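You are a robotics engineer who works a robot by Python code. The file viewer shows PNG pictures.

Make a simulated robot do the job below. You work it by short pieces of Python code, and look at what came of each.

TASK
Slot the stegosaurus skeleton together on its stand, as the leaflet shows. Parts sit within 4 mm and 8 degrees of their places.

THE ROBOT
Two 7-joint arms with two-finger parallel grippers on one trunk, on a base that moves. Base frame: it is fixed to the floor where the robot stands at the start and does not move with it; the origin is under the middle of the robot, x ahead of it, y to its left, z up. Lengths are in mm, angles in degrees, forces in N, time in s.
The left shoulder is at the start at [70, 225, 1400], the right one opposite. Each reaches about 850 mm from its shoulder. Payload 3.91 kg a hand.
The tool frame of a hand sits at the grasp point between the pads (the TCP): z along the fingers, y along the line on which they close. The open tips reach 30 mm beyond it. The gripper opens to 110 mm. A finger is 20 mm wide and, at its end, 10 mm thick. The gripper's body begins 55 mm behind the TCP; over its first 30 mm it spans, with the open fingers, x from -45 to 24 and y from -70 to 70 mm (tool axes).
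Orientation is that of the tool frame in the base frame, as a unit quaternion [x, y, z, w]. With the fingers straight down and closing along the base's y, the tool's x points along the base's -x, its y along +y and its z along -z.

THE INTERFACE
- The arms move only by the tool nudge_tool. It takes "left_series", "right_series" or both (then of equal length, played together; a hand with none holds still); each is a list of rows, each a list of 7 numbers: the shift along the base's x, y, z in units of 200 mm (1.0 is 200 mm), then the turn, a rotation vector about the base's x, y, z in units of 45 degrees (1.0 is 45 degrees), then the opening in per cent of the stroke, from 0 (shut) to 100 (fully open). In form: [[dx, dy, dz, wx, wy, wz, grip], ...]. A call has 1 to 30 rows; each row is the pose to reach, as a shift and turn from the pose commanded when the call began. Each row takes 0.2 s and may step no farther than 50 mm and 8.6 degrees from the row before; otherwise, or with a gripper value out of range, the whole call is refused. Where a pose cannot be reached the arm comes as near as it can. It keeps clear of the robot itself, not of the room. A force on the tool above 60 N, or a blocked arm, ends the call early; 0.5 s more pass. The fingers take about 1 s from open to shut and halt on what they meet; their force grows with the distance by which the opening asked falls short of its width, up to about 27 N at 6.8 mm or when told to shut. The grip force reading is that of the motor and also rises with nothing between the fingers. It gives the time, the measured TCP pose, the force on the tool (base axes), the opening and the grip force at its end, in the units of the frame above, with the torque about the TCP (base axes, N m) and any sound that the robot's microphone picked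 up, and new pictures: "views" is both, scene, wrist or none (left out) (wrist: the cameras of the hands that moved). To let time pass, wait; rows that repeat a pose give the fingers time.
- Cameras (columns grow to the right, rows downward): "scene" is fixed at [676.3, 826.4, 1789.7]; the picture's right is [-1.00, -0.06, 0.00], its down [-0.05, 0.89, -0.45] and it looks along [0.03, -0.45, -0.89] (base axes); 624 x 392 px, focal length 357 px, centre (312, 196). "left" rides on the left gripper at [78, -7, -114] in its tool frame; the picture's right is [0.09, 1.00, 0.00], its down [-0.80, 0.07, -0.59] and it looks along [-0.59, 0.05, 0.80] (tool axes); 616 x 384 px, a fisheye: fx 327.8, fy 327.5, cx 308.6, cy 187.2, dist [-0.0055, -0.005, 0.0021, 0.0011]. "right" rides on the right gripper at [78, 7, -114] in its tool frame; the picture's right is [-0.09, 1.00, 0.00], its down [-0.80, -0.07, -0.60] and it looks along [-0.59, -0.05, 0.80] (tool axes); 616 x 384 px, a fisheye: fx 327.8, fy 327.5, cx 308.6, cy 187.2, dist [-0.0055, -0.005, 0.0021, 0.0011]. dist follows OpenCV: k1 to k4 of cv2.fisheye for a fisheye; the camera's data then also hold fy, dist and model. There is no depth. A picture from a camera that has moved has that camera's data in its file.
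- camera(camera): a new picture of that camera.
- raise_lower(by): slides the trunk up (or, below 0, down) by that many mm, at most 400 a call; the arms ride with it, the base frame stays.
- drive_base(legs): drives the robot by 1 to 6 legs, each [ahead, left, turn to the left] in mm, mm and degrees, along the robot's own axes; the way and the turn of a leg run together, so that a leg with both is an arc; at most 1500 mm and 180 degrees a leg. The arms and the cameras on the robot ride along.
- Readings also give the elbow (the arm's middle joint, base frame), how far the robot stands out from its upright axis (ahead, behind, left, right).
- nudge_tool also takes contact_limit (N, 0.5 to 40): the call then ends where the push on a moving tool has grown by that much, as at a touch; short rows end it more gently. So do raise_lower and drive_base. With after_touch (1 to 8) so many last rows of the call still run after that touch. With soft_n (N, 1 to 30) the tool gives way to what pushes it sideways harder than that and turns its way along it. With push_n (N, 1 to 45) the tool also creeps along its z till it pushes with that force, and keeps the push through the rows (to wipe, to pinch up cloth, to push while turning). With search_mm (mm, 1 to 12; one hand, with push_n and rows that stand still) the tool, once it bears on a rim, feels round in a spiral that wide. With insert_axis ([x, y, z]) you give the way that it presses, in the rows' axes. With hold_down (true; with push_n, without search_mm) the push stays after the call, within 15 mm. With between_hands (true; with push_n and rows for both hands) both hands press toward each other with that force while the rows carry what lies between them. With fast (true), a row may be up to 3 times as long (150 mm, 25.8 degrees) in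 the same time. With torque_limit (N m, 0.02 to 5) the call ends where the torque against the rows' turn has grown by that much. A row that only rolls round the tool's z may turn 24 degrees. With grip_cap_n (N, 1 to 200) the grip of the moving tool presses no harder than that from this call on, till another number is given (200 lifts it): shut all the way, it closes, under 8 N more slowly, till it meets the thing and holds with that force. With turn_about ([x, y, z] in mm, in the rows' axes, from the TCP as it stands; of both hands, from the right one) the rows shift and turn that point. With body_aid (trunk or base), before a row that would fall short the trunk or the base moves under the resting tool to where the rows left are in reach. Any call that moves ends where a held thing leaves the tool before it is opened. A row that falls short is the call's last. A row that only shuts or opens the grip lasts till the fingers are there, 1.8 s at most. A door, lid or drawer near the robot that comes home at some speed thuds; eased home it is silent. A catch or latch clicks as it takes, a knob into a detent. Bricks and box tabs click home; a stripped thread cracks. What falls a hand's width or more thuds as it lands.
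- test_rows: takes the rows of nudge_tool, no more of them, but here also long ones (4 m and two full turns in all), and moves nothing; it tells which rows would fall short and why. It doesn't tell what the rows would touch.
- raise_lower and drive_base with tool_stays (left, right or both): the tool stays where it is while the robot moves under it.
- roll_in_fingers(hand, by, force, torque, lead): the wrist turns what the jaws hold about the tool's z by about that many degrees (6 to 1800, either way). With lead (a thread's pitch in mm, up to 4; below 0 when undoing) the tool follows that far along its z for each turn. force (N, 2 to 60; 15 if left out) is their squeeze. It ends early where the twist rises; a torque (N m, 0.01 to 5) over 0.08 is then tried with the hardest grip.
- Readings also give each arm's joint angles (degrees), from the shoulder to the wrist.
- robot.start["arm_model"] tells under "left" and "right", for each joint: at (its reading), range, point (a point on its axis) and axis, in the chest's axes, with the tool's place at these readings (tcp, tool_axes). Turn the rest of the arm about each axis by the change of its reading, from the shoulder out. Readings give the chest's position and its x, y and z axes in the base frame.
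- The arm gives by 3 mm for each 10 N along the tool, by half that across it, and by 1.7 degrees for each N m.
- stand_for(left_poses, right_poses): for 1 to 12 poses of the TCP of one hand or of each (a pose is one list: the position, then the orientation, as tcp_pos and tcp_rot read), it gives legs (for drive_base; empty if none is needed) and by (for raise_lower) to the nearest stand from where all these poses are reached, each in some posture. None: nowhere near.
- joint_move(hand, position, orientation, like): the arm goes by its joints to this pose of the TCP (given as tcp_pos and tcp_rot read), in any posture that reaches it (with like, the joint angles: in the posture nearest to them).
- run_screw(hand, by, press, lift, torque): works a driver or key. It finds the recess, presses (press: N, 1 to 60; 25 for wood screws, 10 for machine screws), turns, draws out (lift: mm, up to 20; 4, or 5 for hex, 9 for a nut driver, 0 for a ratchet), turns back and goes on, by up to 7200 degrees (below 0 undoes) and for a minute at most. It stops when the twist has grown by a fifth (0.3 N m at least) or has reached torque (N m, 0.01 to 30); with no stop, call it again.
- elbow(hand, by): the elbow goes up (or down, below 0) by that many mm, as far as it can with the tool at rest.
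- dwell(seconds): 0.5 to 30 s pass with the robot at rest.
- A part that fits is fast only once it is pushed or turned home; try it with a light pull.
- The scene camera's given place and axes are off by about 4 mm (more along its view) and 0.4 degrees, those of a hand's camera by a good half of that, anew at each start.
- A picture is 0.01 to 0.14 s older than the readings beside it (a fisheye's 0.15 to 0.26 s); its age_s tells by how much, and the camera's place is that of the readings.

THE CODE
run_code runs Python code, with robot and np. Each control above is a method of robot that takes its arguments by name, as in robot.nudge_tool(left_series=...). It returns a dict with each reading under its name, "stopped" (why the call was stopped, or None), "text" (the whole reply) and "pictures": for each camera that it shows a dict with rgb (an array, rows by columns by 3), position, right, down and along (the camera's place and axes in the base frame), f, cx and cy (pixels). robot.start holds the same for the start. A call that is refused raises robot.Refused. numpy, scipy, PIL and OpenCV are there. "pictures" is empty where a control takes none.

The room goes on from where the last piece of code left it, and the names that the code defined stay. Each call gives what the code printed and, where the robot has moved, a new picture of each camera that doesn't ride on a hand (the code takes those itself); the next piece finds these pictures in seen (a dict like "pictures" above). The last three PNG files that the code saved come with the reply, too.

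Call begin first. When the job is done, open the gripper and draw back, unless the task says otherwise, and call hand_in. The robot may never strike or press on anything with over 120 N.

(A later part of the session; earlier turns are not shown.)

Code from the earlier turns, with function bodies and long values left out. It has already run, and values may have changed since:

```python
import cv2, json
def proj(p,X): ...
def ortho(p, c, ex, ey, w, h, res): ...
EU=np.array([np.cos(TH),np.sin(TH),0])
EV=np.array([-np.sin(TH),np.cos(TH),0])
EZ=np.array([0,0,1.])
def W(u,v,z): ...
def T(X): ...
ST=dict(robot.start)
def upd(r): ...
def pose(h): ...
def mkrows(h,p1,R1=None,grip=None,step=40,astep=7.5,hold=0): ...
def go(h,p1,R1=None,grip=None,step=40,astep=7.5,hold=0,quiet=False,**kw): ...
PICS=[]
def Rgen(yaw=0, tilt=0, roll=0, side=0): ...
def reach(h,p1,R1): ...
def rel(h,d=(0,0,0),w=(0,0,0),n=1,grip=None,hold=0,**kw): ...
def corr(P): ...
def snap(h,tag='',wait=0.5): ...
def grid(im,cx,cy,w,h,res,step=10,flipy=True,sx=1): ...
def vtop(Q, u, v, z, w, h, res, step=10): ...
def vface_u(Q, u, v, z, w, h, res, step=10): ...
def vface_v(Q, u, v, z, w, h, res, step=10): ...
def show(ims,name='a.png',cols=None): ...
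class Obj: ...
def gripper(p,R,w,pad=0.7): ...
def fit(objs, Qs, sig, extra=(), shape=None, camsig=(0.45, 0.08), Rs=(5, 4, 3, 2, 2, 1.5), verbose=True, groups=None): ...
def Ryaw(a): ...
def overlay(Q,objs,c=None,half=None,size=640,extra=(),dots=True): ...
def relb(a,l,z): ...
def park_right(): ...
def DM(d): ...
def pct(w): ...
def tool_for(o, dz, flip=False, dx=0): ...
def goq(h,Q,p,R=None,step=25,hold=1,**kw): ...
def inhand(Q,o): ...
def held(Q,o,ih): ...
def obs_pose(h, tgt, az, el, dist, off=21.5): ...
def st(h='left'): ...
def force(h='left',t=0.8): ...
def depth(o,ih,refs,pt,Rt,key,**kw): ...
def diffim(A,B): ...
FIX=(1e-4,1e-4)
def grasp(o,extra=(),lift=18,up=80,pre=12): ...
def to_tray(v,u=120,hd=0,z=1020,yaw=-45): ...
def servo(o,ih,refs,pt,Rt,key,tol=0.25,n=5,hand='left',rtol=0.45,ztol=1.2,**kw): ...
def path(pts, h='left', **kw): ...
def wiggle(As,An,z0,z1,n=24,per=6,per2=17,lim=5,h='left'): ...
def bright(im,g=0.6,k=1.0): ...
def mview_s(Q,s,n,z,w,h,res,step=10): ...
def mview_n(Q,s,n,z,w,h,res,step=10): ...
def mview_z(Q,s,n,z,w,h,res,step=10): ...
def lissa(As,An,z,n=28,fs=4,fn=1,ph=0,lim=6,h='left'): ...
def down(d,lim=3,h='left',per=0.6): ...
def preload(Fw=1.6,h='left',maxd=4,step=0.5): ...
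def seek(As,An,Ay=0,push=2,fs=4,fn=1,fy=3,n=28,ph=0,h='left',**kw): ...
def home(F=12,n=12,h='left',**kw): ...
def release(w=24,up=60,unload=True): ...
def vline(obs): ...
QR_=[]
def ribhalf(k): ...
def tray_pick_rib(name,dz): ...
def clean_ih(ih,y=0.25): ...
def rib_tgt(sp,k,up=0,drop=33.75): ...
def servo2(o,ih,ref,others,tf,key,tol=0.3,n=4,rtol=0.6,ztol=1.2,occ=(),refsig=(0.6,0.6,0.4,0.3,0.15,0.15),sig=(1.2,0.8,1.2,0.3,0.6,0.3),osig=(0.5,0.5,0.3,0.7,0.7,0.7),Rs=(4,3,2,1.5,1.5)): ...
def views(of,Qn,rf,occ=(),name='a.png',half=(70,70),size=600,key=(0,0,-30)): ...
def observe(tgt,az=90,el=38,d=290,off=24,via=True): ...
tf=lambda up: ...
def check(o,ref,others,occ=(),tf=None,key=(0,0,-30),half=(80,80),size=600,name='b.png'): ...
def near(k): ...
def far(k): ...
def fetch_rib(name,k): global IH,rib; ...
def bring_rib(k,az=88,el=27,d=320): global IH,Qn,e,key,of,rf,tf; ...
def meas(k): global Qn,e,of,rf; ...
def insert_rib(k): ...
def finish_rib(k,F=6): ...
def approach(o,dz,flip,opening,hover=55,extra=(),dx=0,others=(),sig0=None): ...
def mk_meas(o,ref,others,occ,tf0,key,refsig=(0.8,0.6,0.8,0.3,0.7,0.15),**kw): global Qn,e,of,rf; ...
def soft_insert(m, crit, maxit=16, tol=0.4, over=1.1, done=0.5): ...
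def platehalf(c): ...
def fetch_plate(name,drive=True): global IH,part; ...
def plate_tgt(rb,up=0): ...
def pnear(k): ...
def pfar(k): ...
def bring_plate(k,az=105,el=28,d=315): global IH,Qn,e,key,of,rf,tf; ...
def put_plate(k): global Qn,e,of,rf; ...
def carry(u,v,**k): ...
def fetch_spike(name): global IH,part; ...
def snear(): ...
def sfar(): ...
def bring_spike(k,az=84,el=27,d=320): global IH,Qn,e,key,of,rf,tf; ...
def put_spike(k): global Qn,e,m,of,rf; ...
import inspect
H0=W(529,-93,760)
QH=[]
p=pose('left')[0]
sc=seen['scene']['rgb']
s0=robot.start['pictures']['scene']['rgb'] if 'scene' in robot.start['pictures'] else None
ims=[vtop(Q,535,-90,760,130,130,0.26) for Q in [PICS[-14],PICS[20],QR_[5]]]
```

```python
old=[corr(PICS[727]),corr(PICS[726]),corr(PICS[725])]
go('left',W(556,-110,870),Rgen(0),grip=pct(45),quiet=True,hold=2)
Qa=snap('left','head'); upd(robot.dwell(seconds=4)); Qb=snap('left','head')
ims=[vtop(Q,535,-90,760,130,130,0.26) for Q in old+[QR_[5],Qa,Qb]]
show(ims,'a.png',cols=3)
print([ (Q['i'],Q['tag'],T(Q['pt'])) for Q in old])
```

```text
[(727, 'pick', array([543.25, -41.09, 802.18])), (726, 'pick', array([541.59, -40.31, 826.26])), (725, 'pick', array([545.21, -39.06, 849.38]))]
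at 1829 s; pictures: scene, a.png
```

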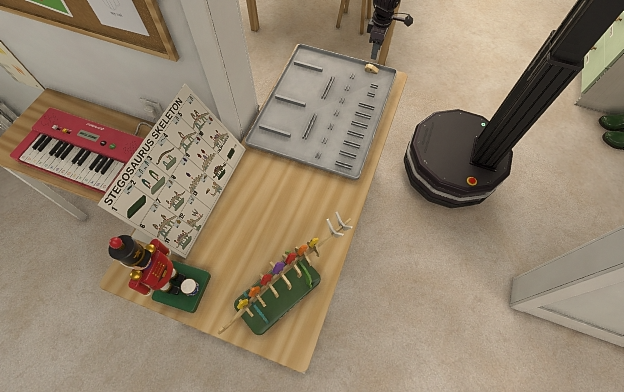

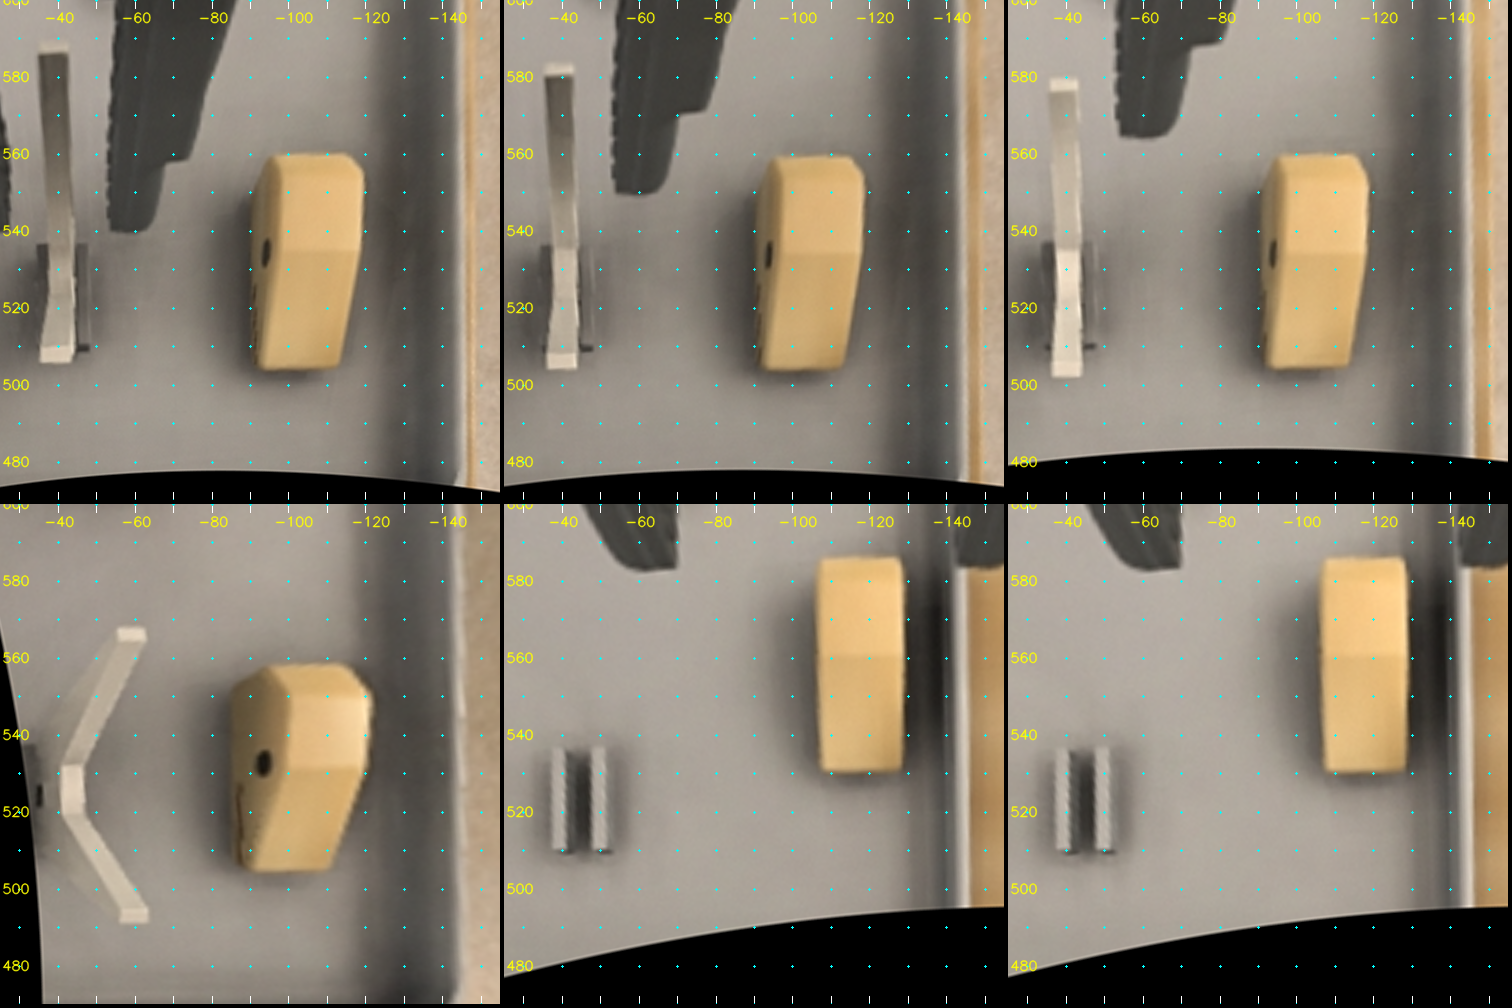

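```python
ims=[vface_v(Q,558,-107.5,760,80,50,0.1) for Q in (QH[4],QH[3],QH[5])]+[vface_v(QH[2],558,-128,760,80,50,0.1)]
show(ims,'a.png',cols=2)
```

```text
at 1829 s; pictures: a.png
```

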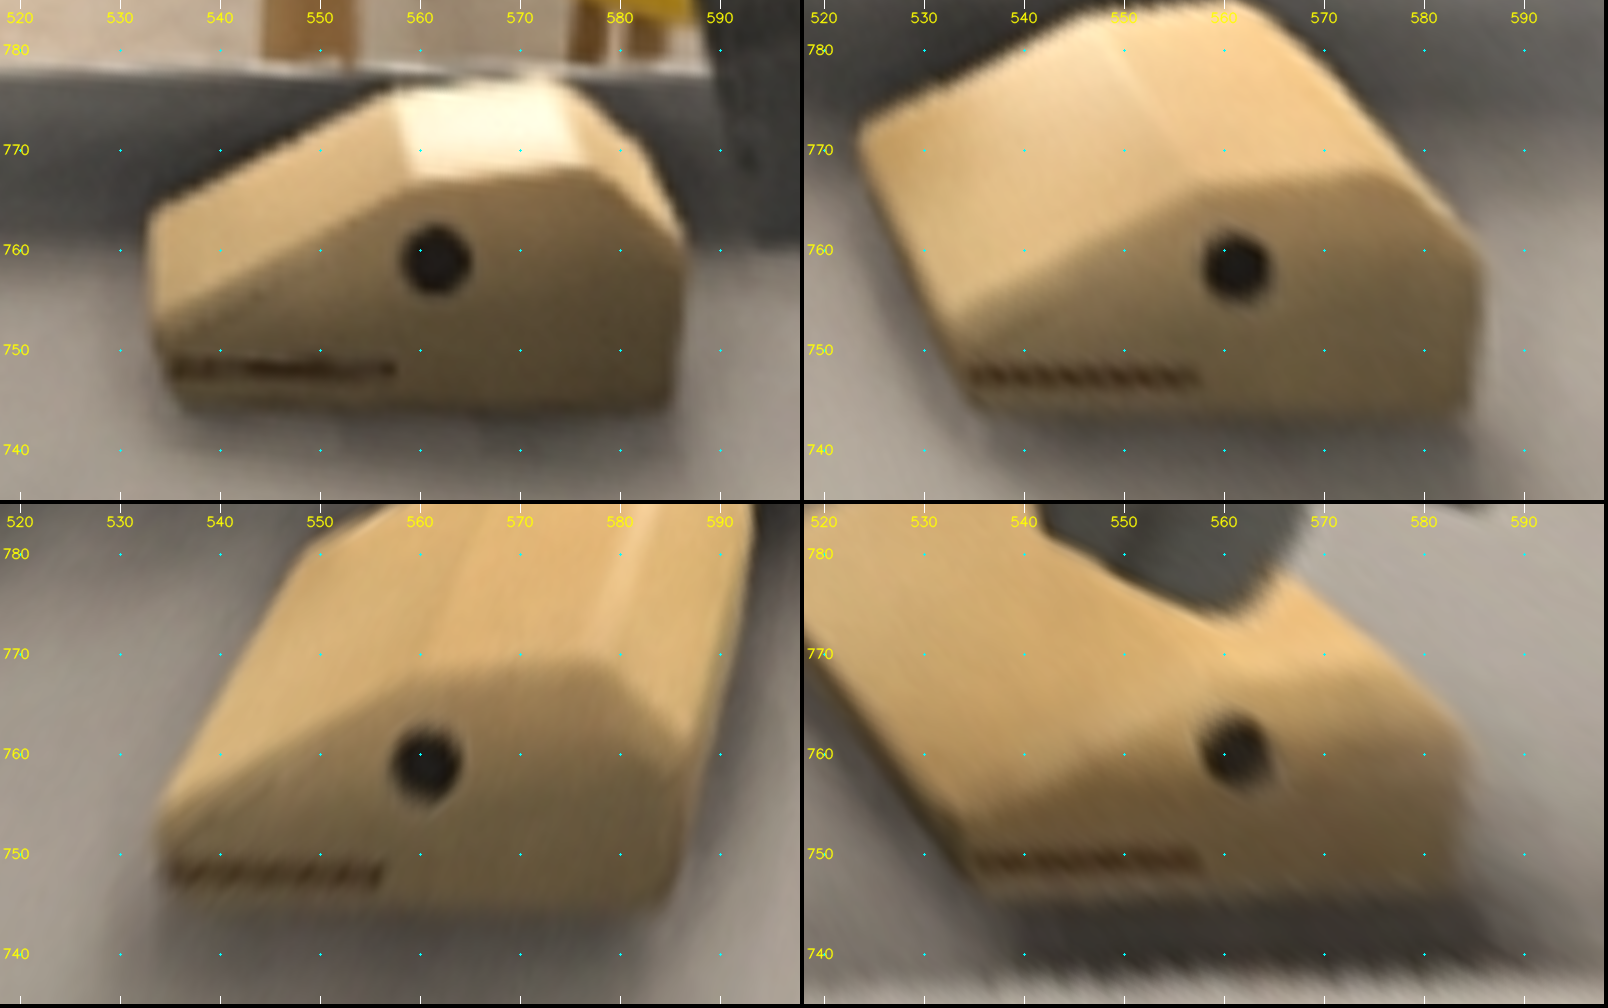

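```python
HEAD=Obj('head',[(-34,0),(15,0),(16.5,14.3),(7.5,23.2),(-11,21.7),(-37,7.3)],20.5,W(570,-117.6,745.5),Ryaw(0))
print(HEAD.R.apply([1,0,0]),EU)
Qs=QH[1:]+[Qa]
for Q in Qs: Q['occ']=gripper(Q['pt'],Q['Rt'],Q['grip'])
(H1,),Qn=fit([HEAD],Qs,{'head':[2,2,1.5,0.05,0.05,3]},shape={'head':(0.8,1.5)},camsig=(0.7,0.12),Rs=(5,4,3,2,2,1.5))
print(H1.poly,H1.t,T(H1.p))
show([overlay(Q,[H1],size=450) for Q in Qn],'a.png',cols=3)
show([vface_u(Q,u,-125,755,60,40,0.1) for Q,u in ((QH[1],560),)]+[vtop(Q,560,-130,760,50,60,0.12) for Q in (QH[2],QH[4],Qa)],'b.png')
```

```text
[ 0.95 -0.3   0.  ] [ 0.95 -0.3   0.  ]
fit n 1053 rms 0.47 cam moves [0.8 0.3 1.  0.3 0.5 0.5]
   head T [ 569.65 -117.62  745.32] ypr [1.1  0.   0.02] d [-0.35 -0.02 -0.18  0.02  0.    1.1 ] sd [0.52 0.4  0.57 0.05 0.05 0.17] t 21.06
[[-35.23   0.69]
 [ 15.39  -0.57]
 [ 16.68  14.61]
 [  7.72  23.27]
 [-10.67  20.96]
 [-36.94   7.5 ]] 21.064550968749753 [ 569.65 -117.62  745.32]
at 1829 s; pictures: a.png
```

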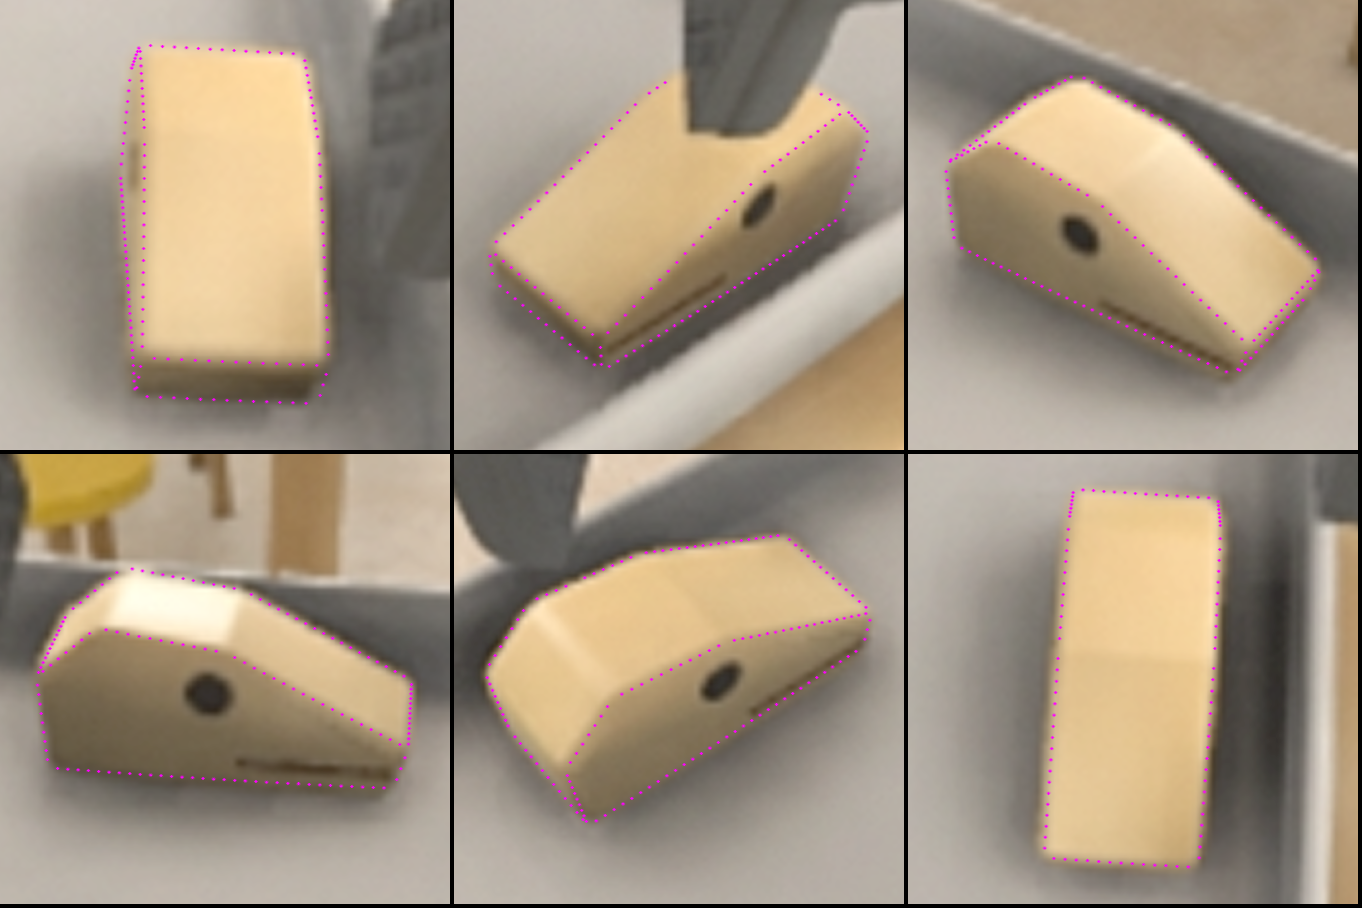

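```python
HEAD=H1.cp(); pl=HEAD._poly.copy(); pl[0,1]=0.1; pl[1,1]=-0.1; HEAD._poly=pl
dz=41.7
p,R=tool_for(HEAD,dz,False,-1)
p=p+HEAD.R.apply([0,0.8,0])
go('left',p+[0,0,45],R,grip=pct(26),step=15,hold=2,quiet=True)
Q=snap('left','pick'); goq('left',Q,p+[0,0,17],R,step=6,contact_limit=3)
Q=snap('left','pick'); Q['occ']=gripper(Q['pt'],Q['Rt'],Q['grip'])
(o3,),Qn=fit([HEAD],[Q],{'head':[0.7,1.2,0.3,0.03,0.03,0.3]},camsig=FIX,Rs=(4,3,2,1.5))
ih=inhand(Q,o3); print(ih[0],np.degrees(ih[1].as_rotvec()),T(Q['pt']),Q['grip'])
show([overlay(Qn[0],[o3],c=(308,130),half=90,size=720)],'c.png')
```

```text
left T [ 570.93 -116.7   834.3 ] z [ 0.   -0.01 -1.  ] y [-0.02  1.   -0.01] F [-0.01 -0.32 -0.6 ] w 26.3 gf 0.0 J [ 52  11 -85  29 -55 -14 103] stop None
   err 3.2 0.4
fit n 150 rms 0.74 cam moves [0.]
   head T [ 569.21 -117.06  745.84] ypr [0.96 0.   0.02] d [-0.42  0.57  0.52  0.   -0.   -0.14] sd [0.11 0.07 0.25 0.03 0.03 0.18] t 21.06
[-0.11  0.28 56.65] [  0.1  179.75   0.28] [ 569.36 -117.54  802.5 ] 26.3
at 1834 s; pictures: scene, c.png
```

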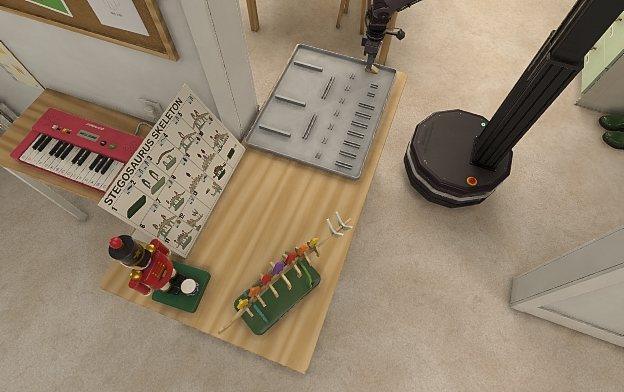

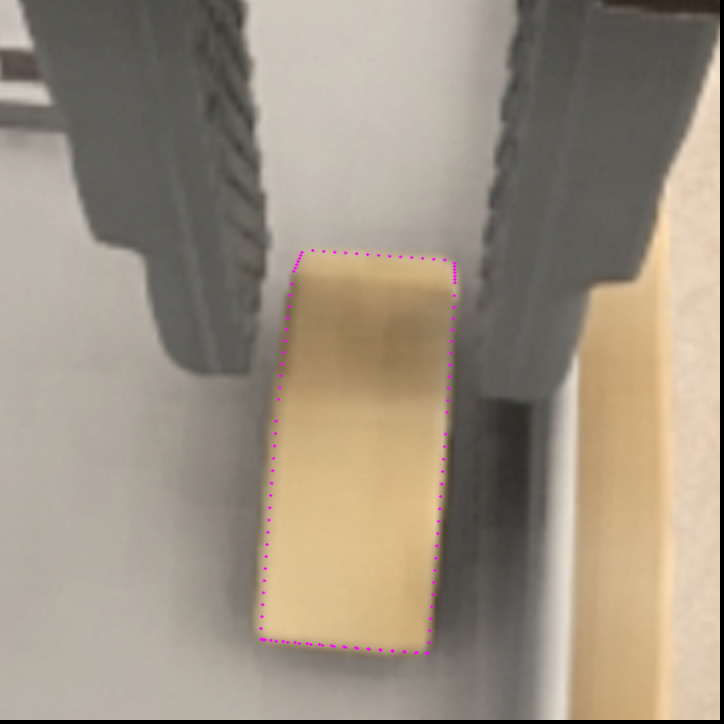

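```python
rel('left',EV*0.8+[0,0,-3],n=3,hold=1,contact_limit=3)
r=rel('left',(0,0,-12),n=10,hold=2,contact_limit=3); print(r['stopped'],force())
Q=snap('left','pick'); Q['occ']=gripper(Q['pt'],Q['Rt'],Q['grip'])
(o3,),Qn=fit([HEAD],[Q],{'head':[0.7,1.2,0.3,0.03,0.03,0.3]},camsig=FIX,Rs=(4,3,2,1.5))
ih=inhand(Q,o3); print(ih[0],np.degrees(ih[1].as_rotvec()),T(Q['pt']),Q['grip'])
im=[overlay(Qn[0],[o3],c=(308,130),half=90,size=600)]
if not r['stopped'] and abs(ih[0][1])<1.6:
    part=o3; IH=clean_ih(ih)
    rel('left',grip=0,hold=3); print('closed',ST['left_grip_width'],ST['left_grip_force'],force())
    r=rel('left',(0,0,20),n=7,contact_limit=6); print(r['stopped'])
    if not r['stopped']:
        rel('left',(0,0,100),n=5,hold=1)
        Q=snap('left'); im.append(overlay(Q,[held(Q,part,IH)],c=(308,130),half=90,size=600))
show(im,'c.png')
```

```text
stopped in row 9 (left hand): the force on the tool changed by as much as was asked; the commanded pose now lies on the row's line, as far along as the tool got (array([-0.11,  0.19,  0.19]), array([ 0.02, -0.02, -0.01]))
fit n 150 rms 0.84 cam moves [0.]
   head T [ 570.3  -116.64  745.82] ypr [1.22 0.   0.02] d [ 0.67  0.97  0.5  -0.    0.    0.12] sd [0.18 0.08 0.26 0.03 0.03 0.19] t 21.06
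[-2.4   0.12 46.57] [  0.52 179.77   0.27] [ 568.09 -116.95  792.41] 26.3
at 1840 s; pictures: scene, c.png
```

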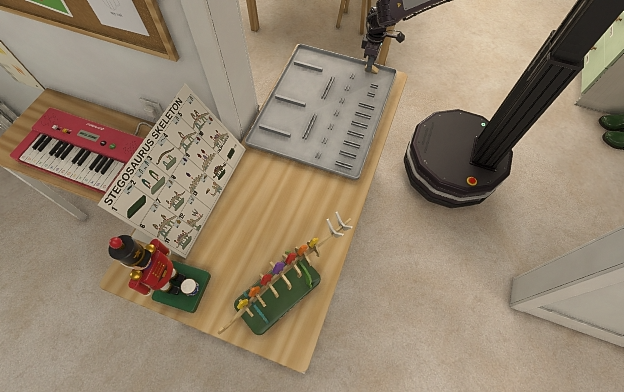

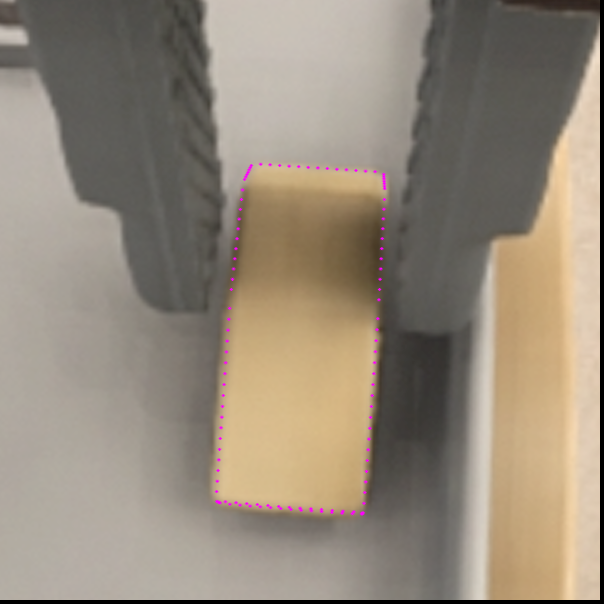

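```python
rel('left',(0,0,1.0),n=2,hold=1,grip=pct(24))
rel('left',EV*2.4+EU*0.5,n=4,hold=2,contact_limit=3)
r=rel('left',(0,0,-6.5),n=8,hold=2,contact_limit=3); print(r['stopped'],force())
Q=snap('left','pick'); Q['occ']=gripper(Q['pt'],Q['Rt'],Q['grip'])
(o3,),Qn=fit([o3],[Q],{'head':[0.7,1.5,0.3,0.03,0.03,1]},camsig=FIX,Rs=(4,3,2,1.5))
ih=inhand(Q,o3); print(ih[0],np.degrees(ih[1].as_rotvec()),T(Q['pt']),Q['grip'])
im=[overlay(Qn[0],[o3],c=(308,130),half=90,size=600)]
if not r['stopped'] and abs(ih[0][1])<2.2:
    part=o3; IH=clean_ih(ih)
    rel('left',grip=0,hold=3); print('closed',ST['left_grip_width'],ST['left_grip_force'],force())
    r=rel('left',(0,0,20),n=7,contact_limit=6); print(r['stopped'])
    if not r['stopped']:
        rel('left',(0,0,100),n=5,hold=1)
        Q=snap('left'); im.append(overlay(Q,[held(Q,part,IH)],c=(308,130),half=90,size=600))
show(im,'c.png')
```

```text
None (array([-0.11, -0.28, -0.01]), array([0.  , 0.01, 0.02]))
fit n 150 rms 0.85 cam moves [0.]
   head T [ 569.58 -114.52  746.03] ypr [0.72 0.   0.02] d [-0.67  2.13  0.2   0.    0.   -0.5 ] sd [0.17 0.09 0.25 0.03 0.03 0.24] t 21.06
[-2.01 -0.7  40.63] [ -0.36 180.     0.28] [ 567.57 -113.99  786.66] 23.8
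closed 21.7 26.6 (array([-0.18,  0.23,  0.08]), array([ 0.04, -0.02,  0.02]))
None
at 1853 s; pictures: scene, c.png
```

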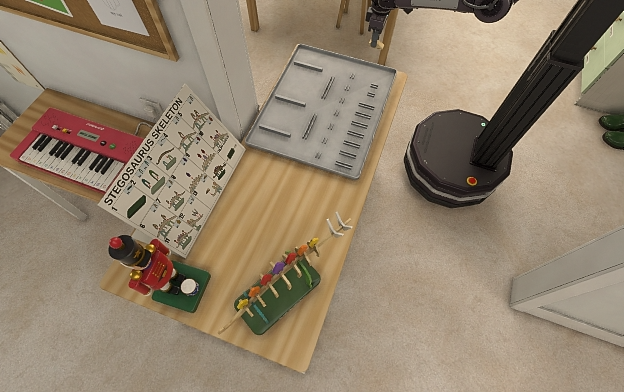

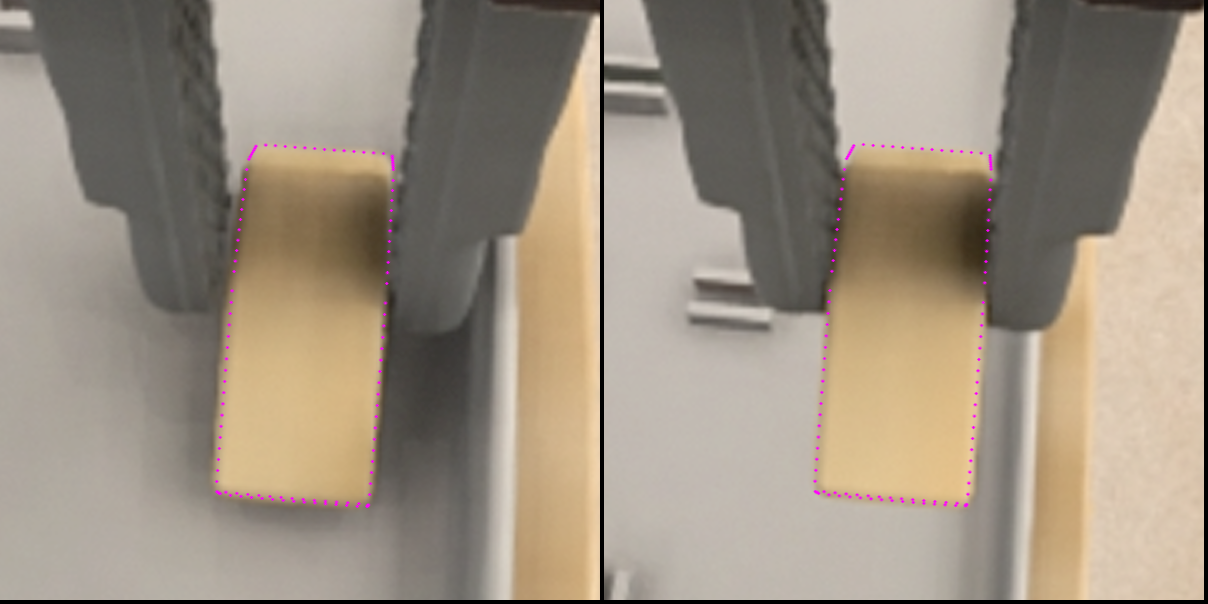

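```python
pL=relb(520,60,1080); RL=Rgen(-90,60)
print(reach('left',pL,RL))
tg=pL+RL.apply([0,0,41])
for az,el in [(90,5),(90,-10),(70,5),(60,15)]:
    po,Ro=obs_pose('right',tg,az,el,235,24); print(az,el,T(po),reach('right',po,Ro)[0])
print(T(pL),T(pose('right')[0]))
```

```text
(True, 'every row is in reach')
90 5 [ 567.04 -361.06 1092.93] True
90 -10 [ 567.04 -366.42 1066.8 ] True
70 5 [ 533.59 -357.63 1092.93] True
60 15 [ 521.45 -345.32 1109.2 ] True
[ 560.04 -228.96 1080.  ] [ 517.81 -561.2  1061.2 ]
at 1853 s; pictures: scene
```

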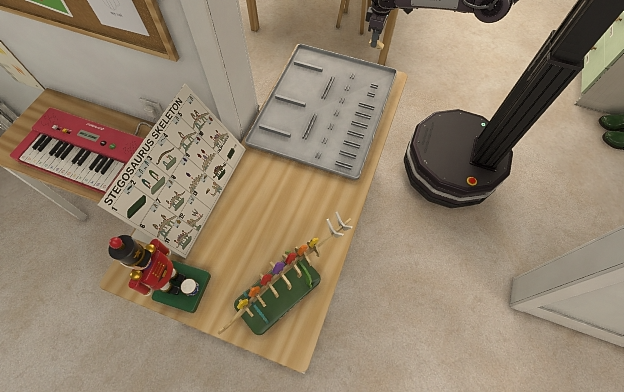

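```python
p=pose('left')[0]; go('left',[p[0],p[1],1000],quiet=True)
go('left',pL,RL,quiet=True,hold=2)
QU=[]
po,Ro=obs_pose('right',tg,90,-12,330,24); go('right',po,Ro,quiet=True)
for az,el,d in [(90,-22,225),(65,-10,230),(90,12,230)]:
    po,Ro=obs_pose('right',tg,az,el,d,24)
    if not reach('right',po,Ro)[0]: print('skip',az,el); continue
    go('right',po,Ro,quiet=True,hold=2,step=25)
    QL=snap('left'); QR=snap('right',wait=0); QR['occ']=gripper(QL['pt'],QL['Rt'],QL['grip']); QU.append((QL,QR))
show([overlay(QR,[held(QL,part,IH)],c=held(QL,part,IH).w([-10,0,5]),half=55,size=550,dots=False) for QL,QR in QU],'a.png')
```

```text
left T [ 567.13 -131.39 1010.3 ] z [ 0.1  -0.12 -0.99] y [ 0.18  0.98 -0.1 ] F [-0.46 -0.88  1.  ] w 21.7 gf 27.0 J [ 20 -10  15  80 -71 -96  49] stop None
   err 120.1 91.1
at 1866 s; pictures: scene, a.png
```

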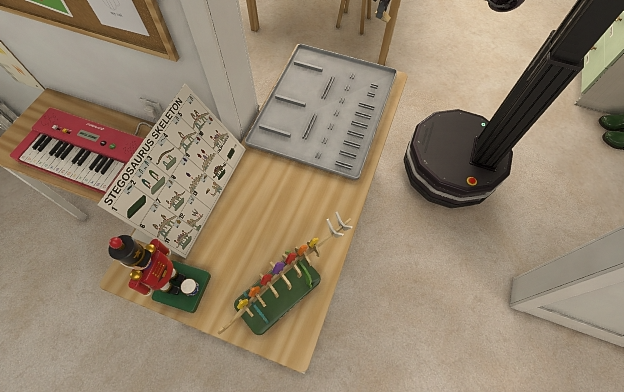

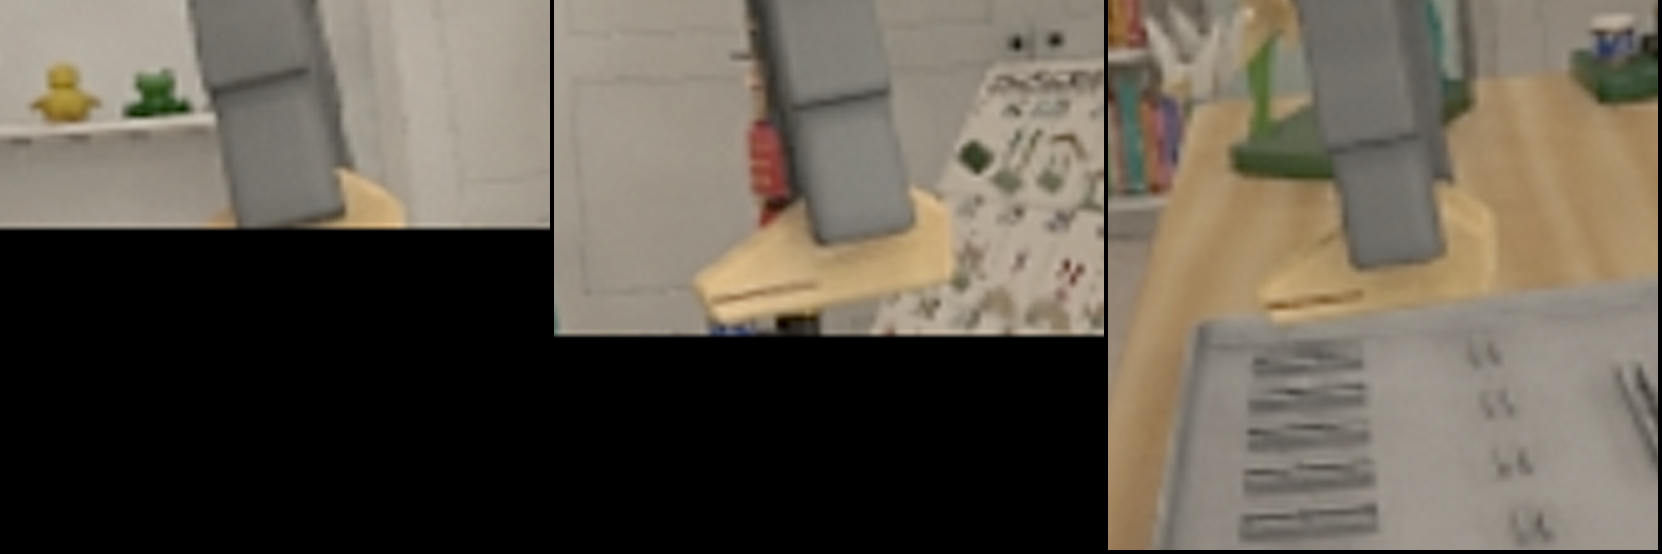

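```python
park_right()
print({k:v for k,v in ST.items() if 'left' in k or 'trunk' in k or 'chest' in k})
print([ (j['range']) for j in robot.start['arm_model']['left']['joints']] if 'joints' in robot.start['arm_model']['left'] else robot.start['arm_model']['left'])
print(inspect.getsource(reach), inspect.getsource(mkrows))
print(reach('left',relb(510,200,1050),Rgen(-20)))
```

```text
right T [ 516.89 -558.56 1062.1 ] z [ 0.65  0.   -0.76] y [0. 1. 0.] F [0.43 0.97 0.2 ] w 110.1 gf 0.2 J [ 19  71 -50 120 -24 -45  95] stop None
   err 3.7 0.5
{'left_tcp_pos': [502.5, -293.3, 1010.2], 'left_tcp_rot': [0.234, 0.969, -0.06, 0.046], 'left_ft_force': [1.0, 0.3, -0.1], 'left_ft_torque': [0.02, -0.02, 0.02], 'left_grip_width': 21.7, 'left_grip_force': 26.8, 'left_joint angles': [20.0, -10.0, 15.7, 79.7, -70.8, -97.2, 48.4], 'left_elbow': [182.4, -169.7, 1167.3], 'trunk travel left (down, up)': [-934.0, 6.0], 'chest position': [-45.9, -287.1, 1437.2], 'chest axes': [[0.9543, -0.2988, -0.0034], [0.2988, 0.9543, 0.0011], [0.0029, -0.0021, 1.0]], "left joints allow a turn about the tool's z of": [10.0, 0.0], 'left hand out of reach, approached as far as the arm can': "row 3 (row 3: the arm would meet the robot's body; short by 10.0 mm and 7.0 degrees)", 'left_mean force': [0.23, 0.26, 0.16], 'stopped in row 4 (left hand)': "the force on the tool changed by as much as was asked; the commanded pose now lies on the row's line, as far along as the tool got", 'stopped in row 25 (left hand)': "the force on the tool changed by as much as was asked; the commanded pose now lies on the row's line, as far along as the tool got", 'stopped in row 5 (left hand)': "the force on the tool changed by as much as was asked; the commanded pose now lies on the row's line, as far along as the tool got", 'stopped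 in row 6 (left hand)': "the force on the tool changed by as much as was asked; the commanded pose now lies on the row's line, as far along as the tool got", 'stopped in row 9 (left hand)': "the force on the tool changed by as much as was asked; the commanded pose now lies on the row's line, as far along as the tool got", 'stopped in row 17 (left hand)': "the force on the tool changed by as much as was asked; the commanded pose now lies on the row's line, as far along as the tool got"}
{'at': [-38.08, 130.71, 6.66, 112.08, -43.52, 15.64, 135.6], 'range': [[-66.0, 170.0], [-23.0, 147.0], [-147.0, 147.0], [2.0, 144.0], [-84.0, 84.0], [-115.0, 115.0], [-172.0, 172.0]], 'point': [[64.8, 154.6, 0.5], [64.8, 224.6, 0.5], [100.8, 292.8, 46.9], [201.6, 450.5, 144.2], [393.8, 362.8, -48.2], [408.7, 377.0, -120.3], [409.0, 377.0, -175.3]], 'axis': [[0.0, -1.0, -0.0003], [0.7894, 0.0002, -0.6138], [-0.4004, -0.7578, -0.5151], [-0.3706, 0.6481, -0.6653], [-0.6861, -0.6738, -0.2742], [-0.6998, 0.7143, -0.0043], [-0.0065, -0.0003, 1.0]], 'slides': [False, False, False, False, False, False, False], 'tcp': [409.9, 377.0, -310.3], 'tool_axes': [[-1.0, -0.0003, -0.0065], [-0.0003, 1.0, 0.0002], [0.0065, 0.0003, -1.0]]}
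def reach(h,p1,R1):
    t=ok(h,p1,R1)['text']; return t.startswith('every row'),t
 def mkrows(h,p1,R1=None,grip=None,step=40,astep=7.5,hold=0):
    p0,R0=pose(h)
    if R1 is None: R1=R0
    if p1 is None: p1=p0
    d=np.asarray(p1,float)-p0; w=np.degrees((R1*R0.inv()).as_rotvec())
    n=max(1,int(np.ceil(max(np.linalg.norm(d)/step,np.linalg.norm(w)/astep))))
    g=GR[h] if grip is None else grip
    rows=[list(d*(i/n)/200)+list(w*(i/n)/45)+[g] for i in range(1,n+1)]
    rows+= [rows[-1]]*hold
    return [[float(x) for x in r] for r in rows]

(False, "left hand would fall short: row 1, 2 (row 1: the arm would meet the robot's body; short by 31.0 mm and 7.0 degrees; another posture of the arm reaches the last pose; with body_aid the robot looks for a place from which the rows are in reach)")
at 1869 s; pictures: scene
```

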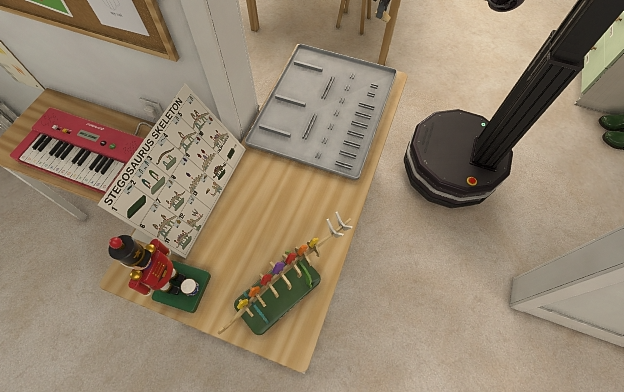

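```python
r=upd(robot.elbow(hand='left',by=220)); print(r['text'][:500])
print(ST['left_joint angles'],ST['left_elbow'])
print(reach('left',relb(510,200,1080),Rgen(-20)))
```

```text
t: 1869.7
left_tcp_pos: [502.7, -293.3, 1010.2]
left_tcp_rot: [0.233, 0.969, -0.06, 0.046]
left_ft_force: [0.2, 0.5, 0.1]
left_ft_torque: [-0.02, 0.01, 0.01]
left_grip_width: 21.7
left_grip_force: 27.3
left_joint angles: [22.1, -9.8, 17.2, 76.9, -79.7, -97.6, 56.4]
left_elbow: [197.0, -171.5, 1172.2]
left hand out of reach, approached as far as the arm can: row 1
right_tcp_pos: [327.4, -687.5, 1062.1]
right_tcp_rot: [0.142, 0.927, -0.05, 0.342]
right_ft_force: [-0.6, -0.3, 0.4]
right_ft_torque: 
[22.1, -9.8, 17.2, 76.9, -79.7, -97.6, 56.4] [197.0, -171.5, 1172.2]
(False, "left hand would fall short: row 1, 2, 3 (row 1: the arm would meet the robot's body; short by 27.0 mm and 4.0 degrees; another posture of the arm reaches the last pose; with body_aid the robot looks for a place from which the rows are in reach)")
at 1870 s; pictures: scene
```

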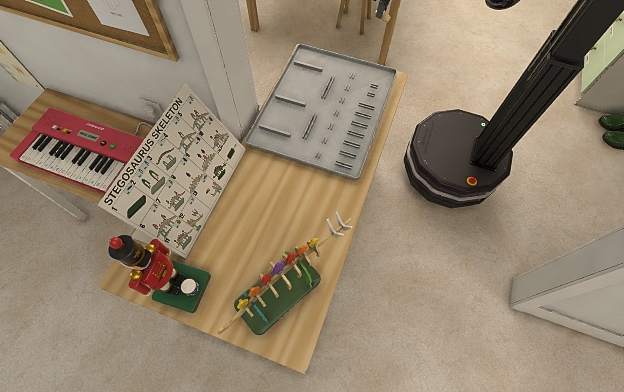

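```python
pp=relb(510,200,1060); RR=Rgen(-20)
try:
    r=upd(robot.joint_move(hand='left',position=[float(x) for x in pp],orientation=[float(x) for x in RR.as_quat()],like=[81,38,-99,86,-74,-6,117]))
    print(r['stopped'],ST['left_joint angles'],ST['left_grip_width'],T(pose('left')[0]))
except robot.Refused as ex: print('refused',ex)
Q=snap('left'); show([overlay(Q,[held(Q,part,IH)],c=(308,130),half=90,size=600)],'c.png')
pL=relb(520,60,1080); RL=Rgen(-90,60)
print(reach('left',pL,RL))
```

```text
refused it found no way there; nothing moved
(False, "left hand would fall short: row 1, 2, 3, 4, 5, 6, 7, 8, 9, 10, 11, 12, 13 (row 1: the arm would meet the robot's body; short by 6.0 mm and 5.0 degrees; another posture of the arm reaches the last pose; with body_aid the robot looks for a place from which the rows are in reach)")
at 1870 s; pictures: scene, c.png
```

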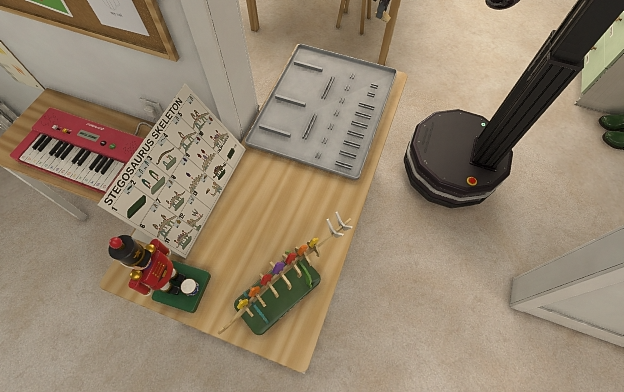

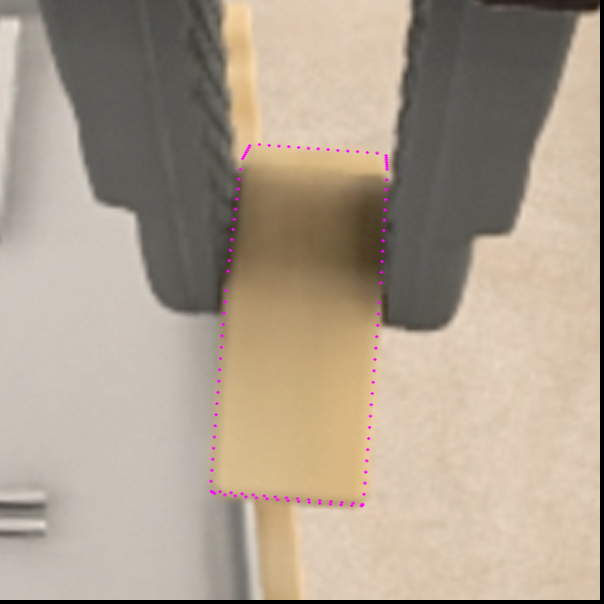

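```python
p,R=pose('left')
for name,d,RR in [('+v',EV*150,R),('+u',EU*100,R),('+u+v',EU*80+EV*150,R),('down',-EZ*80,R),('up',EZ*80,R),('+v,level',EV*150,Rgen(0)),('+v,tilt',EV*150,Rgen(0,25)),('+v side',EV*150,Rgen(0,0,0,20)),('+v side-',EV*150,Rgen(0,0,0,-20)),('tilt',0*EV,Rgen(0,30))]:
    print(name,reach('left',p+d,RR))
```

```text
+v (False, "left hand would fall short: row 2, 3, 4 (row 2: the arm would meet the robot's body; short by 17.0 mm and 0.0 degrees; another posture of the arm reaches the last pose; with body_aid the robot looks for a place from which the rows are in reach)")
+u (True, 'every row is in reach')
+u+v (True, 'every row is in reach')
down (True, 'every row is in reach')
up (False, "left hand would fall short: row 1, 2 (row 1: the arm would meet the robot's body; short by 39.0 mm and 0.0 degrees; another posture of the arm reaches the last pose; with body_aid the robot looks for a place from which the rows are in reach)")
+v,level (False, "left hand would fall short: row 2, 3, 4 (row 2: the arm would meet the robot's body; short by 13.0 mm and 1.0 degrees; another posture of the arm reaches the last pose; with body_aid the robot looks for a place from which the rows are in reach)")
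+v,tilt (True, 'every row is in reach')
+v side (True, 'every row is in reach')
+v side- (False, "left hand would fall short: row 1, 2, 3, 4 (row 1: the arm would meet the robot's body; short by 32.0 mm and 4.0 degrees; another posture of the arm reaches the last pose; with body_aid the robot looks for a place from which the rows are in reach)")
tilt (True, 'every row is in reach')
at 1870 s; pictures: scene
```

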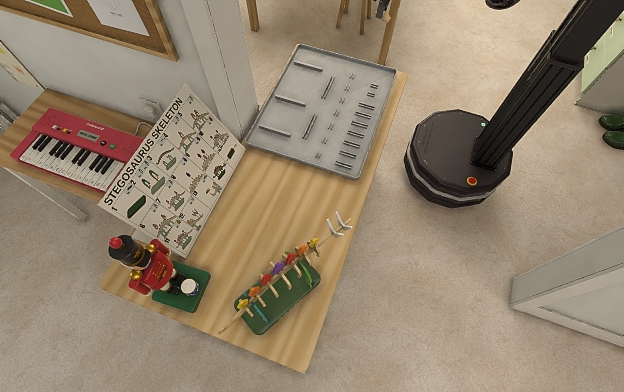

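```python
p,R=pose('left')
tgp=p+EU*50+EV*110; print(reach('left',tgp,Rgen(0,35)))
go('left',tgp,Rgen(0,35),hold=1); print(ST['left_elbow'])
r=upd(robot.elbow(hand='left',by=220)); print(ST['left_joint angles'],ST['left_elbow'],[l for l in r['text'].split('\n') if 'reach' in l])
```

```text
(True, 'every row is in reach')
left T [ 612.45  -21.65 1010.  ] z [ 0.57 -0.   -0.82] y [ 0.  1. -0.] F [-0.01 -0.32 -0.2 ] w 21.7 gf 27.0 J [  8  28 -12  93 -32 -54  51] stop None
   err 4.8 0.2
[177.8, 26.9, 1177.6]
[77.7, 52.7, -114.5, 92.9, -25.3, -29.2, 118.8] [334.9, 69.2, 1390.6] []
at 1875 s; pictures: scene
```

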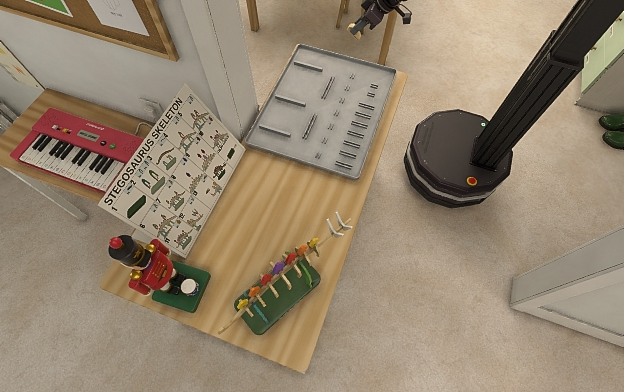

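```python
def safe(h,p,R,**k):
    okk,t=reach(h,p,R)
    if not okk: print('NO',t[:250]); return False
    r=go(h,p,R,**k); q,RR=pose(h)
    return np.linalg.norm(q-p)<10 and np.degrees((RR*R.inv()).magnitude())<3
a=safe('left',relb(510,170,1060),Rgen(-45,35),hold=1)
pL=relb(510,70,1080); RL=Rgen(-90,60)
a=a and safe('left',pL,RL,hold=2)
QU=[]
if a:
    tg=pose('left')[0]+RL.apply([0,0,41])
    po,Ro=obs_pose('right',tg,90,-12,330,24); a=safe('right',po,Ro,quiet=True)
    for az,el,d in [(90,-25,225),(65,-15,230),(90,8,230)]:
        po,Ro=obs_pose('right',tg,az,el,d,24)
        if not safe('right',po,Ro,quiet=True,hold=2,step=25): continue
        QL=snap('left'); QR=snap('right',wait=0); QR['occ']=gripper(QL['pt'],QL['Rt'],QL['grip']); QU.append((QL,QR))
    show([overlay(QR,[held(QL,part,IH)],c=held(QL,part,IH).w([-10,0,5]),half=55,size=550,dots=False) for QL,QR in QU],'a.png')
```

```text
left T [ 553.42 -116.29 1059.9 ] z [ 0.4  -0.4  -0.82] y [ 0.7   0.71 -0.  ] F [-0.25  0.13 -0.6 ] w 21.7 gf 26.8 J [  87   58 -118  106  -25   -9   86] stop None
   err 4.3 0.4
left T [ 548.69 -222.5  1081.7 ] z [ 0.01 -0.87 -0.49] y [1.   0.01 0.  ] F [-0.18  0.26  0.3 ] w 21.7 gf 27.1 J [  81   44 -119   87   -6   36   57] stop None
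   err 4.1 0.6
right T [ 558.93 -454.45 1044.9 ] z [ 0.    0.98 -0.21] y [-1.  0. -0.] F [0.37 1.16 0.4 ] w 110.1 gf 0.1 J [ 52  44 -81  58 -40  64  19] stop None
   err 3.5 0.3
at 1890 s; pictures: scene, a.png
```

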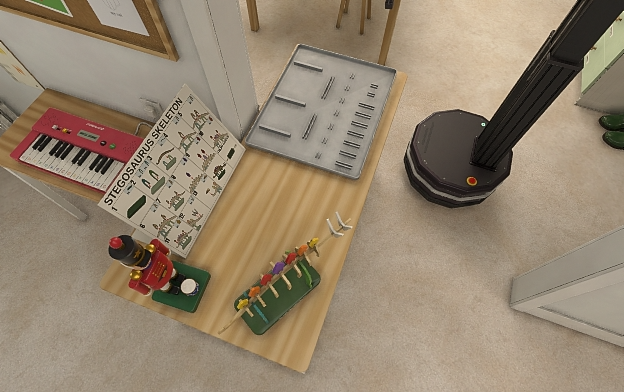

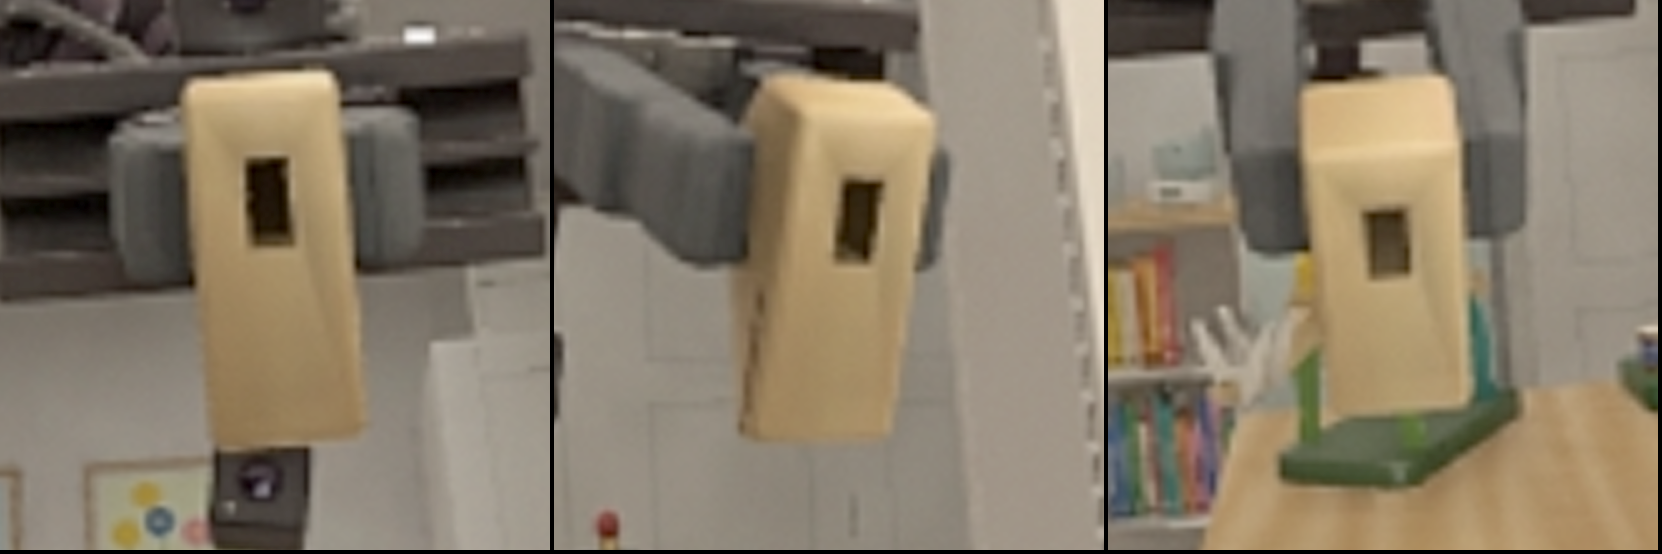

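```python
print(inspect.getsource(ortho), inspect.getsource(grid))
# put all views in the hand's frame (as if the left hand had been at the first pose)
Q0=QU[0][0]
def rebase(Q,QL):
    Rr=Q0['Rt']*QL['Rt'].inv(); q=dict(Q); q.pop('lin',None)
    q['position']=Q0['pt']+Rr.apply(np.array(Q['position'])-QL['pt'])
    for k in ('right','down','along'): q[k]=Rr.apply(np.array(Q[k]))
    q['occ']=gripper(Q0['pt'],Q0['Rt'],Q0['grip']); return q
Qs=[rebase(QU[0][0],QU[0][0])]+[rebase(b,a) for a,b in QU]
Qs[0]['camsig']=(0.15,0.03)
oh=held(Q0,part,IH)
(H2,),Qn=fit([oh],Qs,{'head':[1,0.5,1,0.4,0.7,0.4]},shape={'head':(0.5,1.0)},camsig=(1.0,0.15),Rs=(5,4,3,2,2,1.5))
print(H2.poly,H2.t,inhand(Q0,H2)[0],np.degrees(inhand(Q0,H2)[1].as_rotvec()))
show([overlay(Q,[H2],size=420) for Q in Qn],'a.png')
ims=[]
for Q in Qn[1:]:
    im=ortho(Q,H2.w([-10,0,0]),H2.R.apply([1,0,0]),H2.R.apply([0,1,0]),64,30,0.08)
    ims.append(grid(im,-10,0,64,30,0.08,5,True,1))
show(ims,'b.png',cols=1)
```

```text
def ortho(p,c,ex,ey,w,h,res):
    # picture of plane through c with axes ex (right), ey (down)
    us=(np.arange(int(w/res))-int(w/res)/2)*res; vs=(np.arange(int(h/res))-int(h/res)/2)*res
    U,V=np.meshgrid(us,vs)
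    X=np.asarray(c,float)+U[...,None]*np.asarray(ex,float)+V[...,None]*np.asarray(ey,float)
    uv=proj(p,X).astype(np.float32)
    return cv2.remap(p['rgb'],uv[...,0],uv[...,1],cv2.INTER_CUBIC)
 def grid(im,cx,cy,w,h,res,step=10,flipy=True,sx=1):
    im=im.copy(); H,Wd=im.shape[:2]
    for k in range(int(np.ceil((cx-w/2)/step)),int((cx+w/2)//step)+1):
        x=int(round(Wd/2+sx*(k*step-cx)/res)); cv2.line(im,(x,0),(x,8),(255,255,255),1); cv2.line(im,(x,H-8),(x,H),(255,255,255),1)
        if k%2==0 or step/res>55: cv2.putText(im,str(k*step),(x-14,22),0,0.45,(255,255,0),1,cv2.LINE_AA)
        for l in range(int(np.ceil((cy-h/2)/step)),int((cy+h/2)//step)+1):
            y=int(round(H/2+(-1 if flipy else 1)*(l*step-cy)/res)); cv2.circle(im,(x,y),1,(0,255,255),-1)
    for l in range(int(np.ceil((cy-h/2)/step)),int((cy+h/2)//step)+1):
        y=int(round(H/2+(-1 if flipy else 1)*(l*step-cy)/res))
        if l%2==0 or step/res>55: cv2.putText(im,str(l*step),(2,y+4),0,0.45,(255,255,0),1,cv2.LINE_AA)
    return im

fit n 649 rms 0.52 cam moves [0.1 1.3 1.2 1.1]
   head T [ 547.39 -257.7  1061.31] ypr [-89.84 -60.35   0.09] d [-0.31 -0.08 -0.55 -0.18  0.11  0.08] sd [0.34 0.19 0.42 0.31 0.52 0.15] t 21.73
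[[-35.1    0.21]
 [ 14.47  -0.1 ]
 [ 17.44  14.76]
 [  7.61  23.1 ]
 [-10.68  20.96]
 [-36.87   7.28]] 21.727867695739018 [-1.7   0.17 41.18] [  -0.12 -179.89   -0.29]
at 1890 s; pictures: a.png, b.png
```

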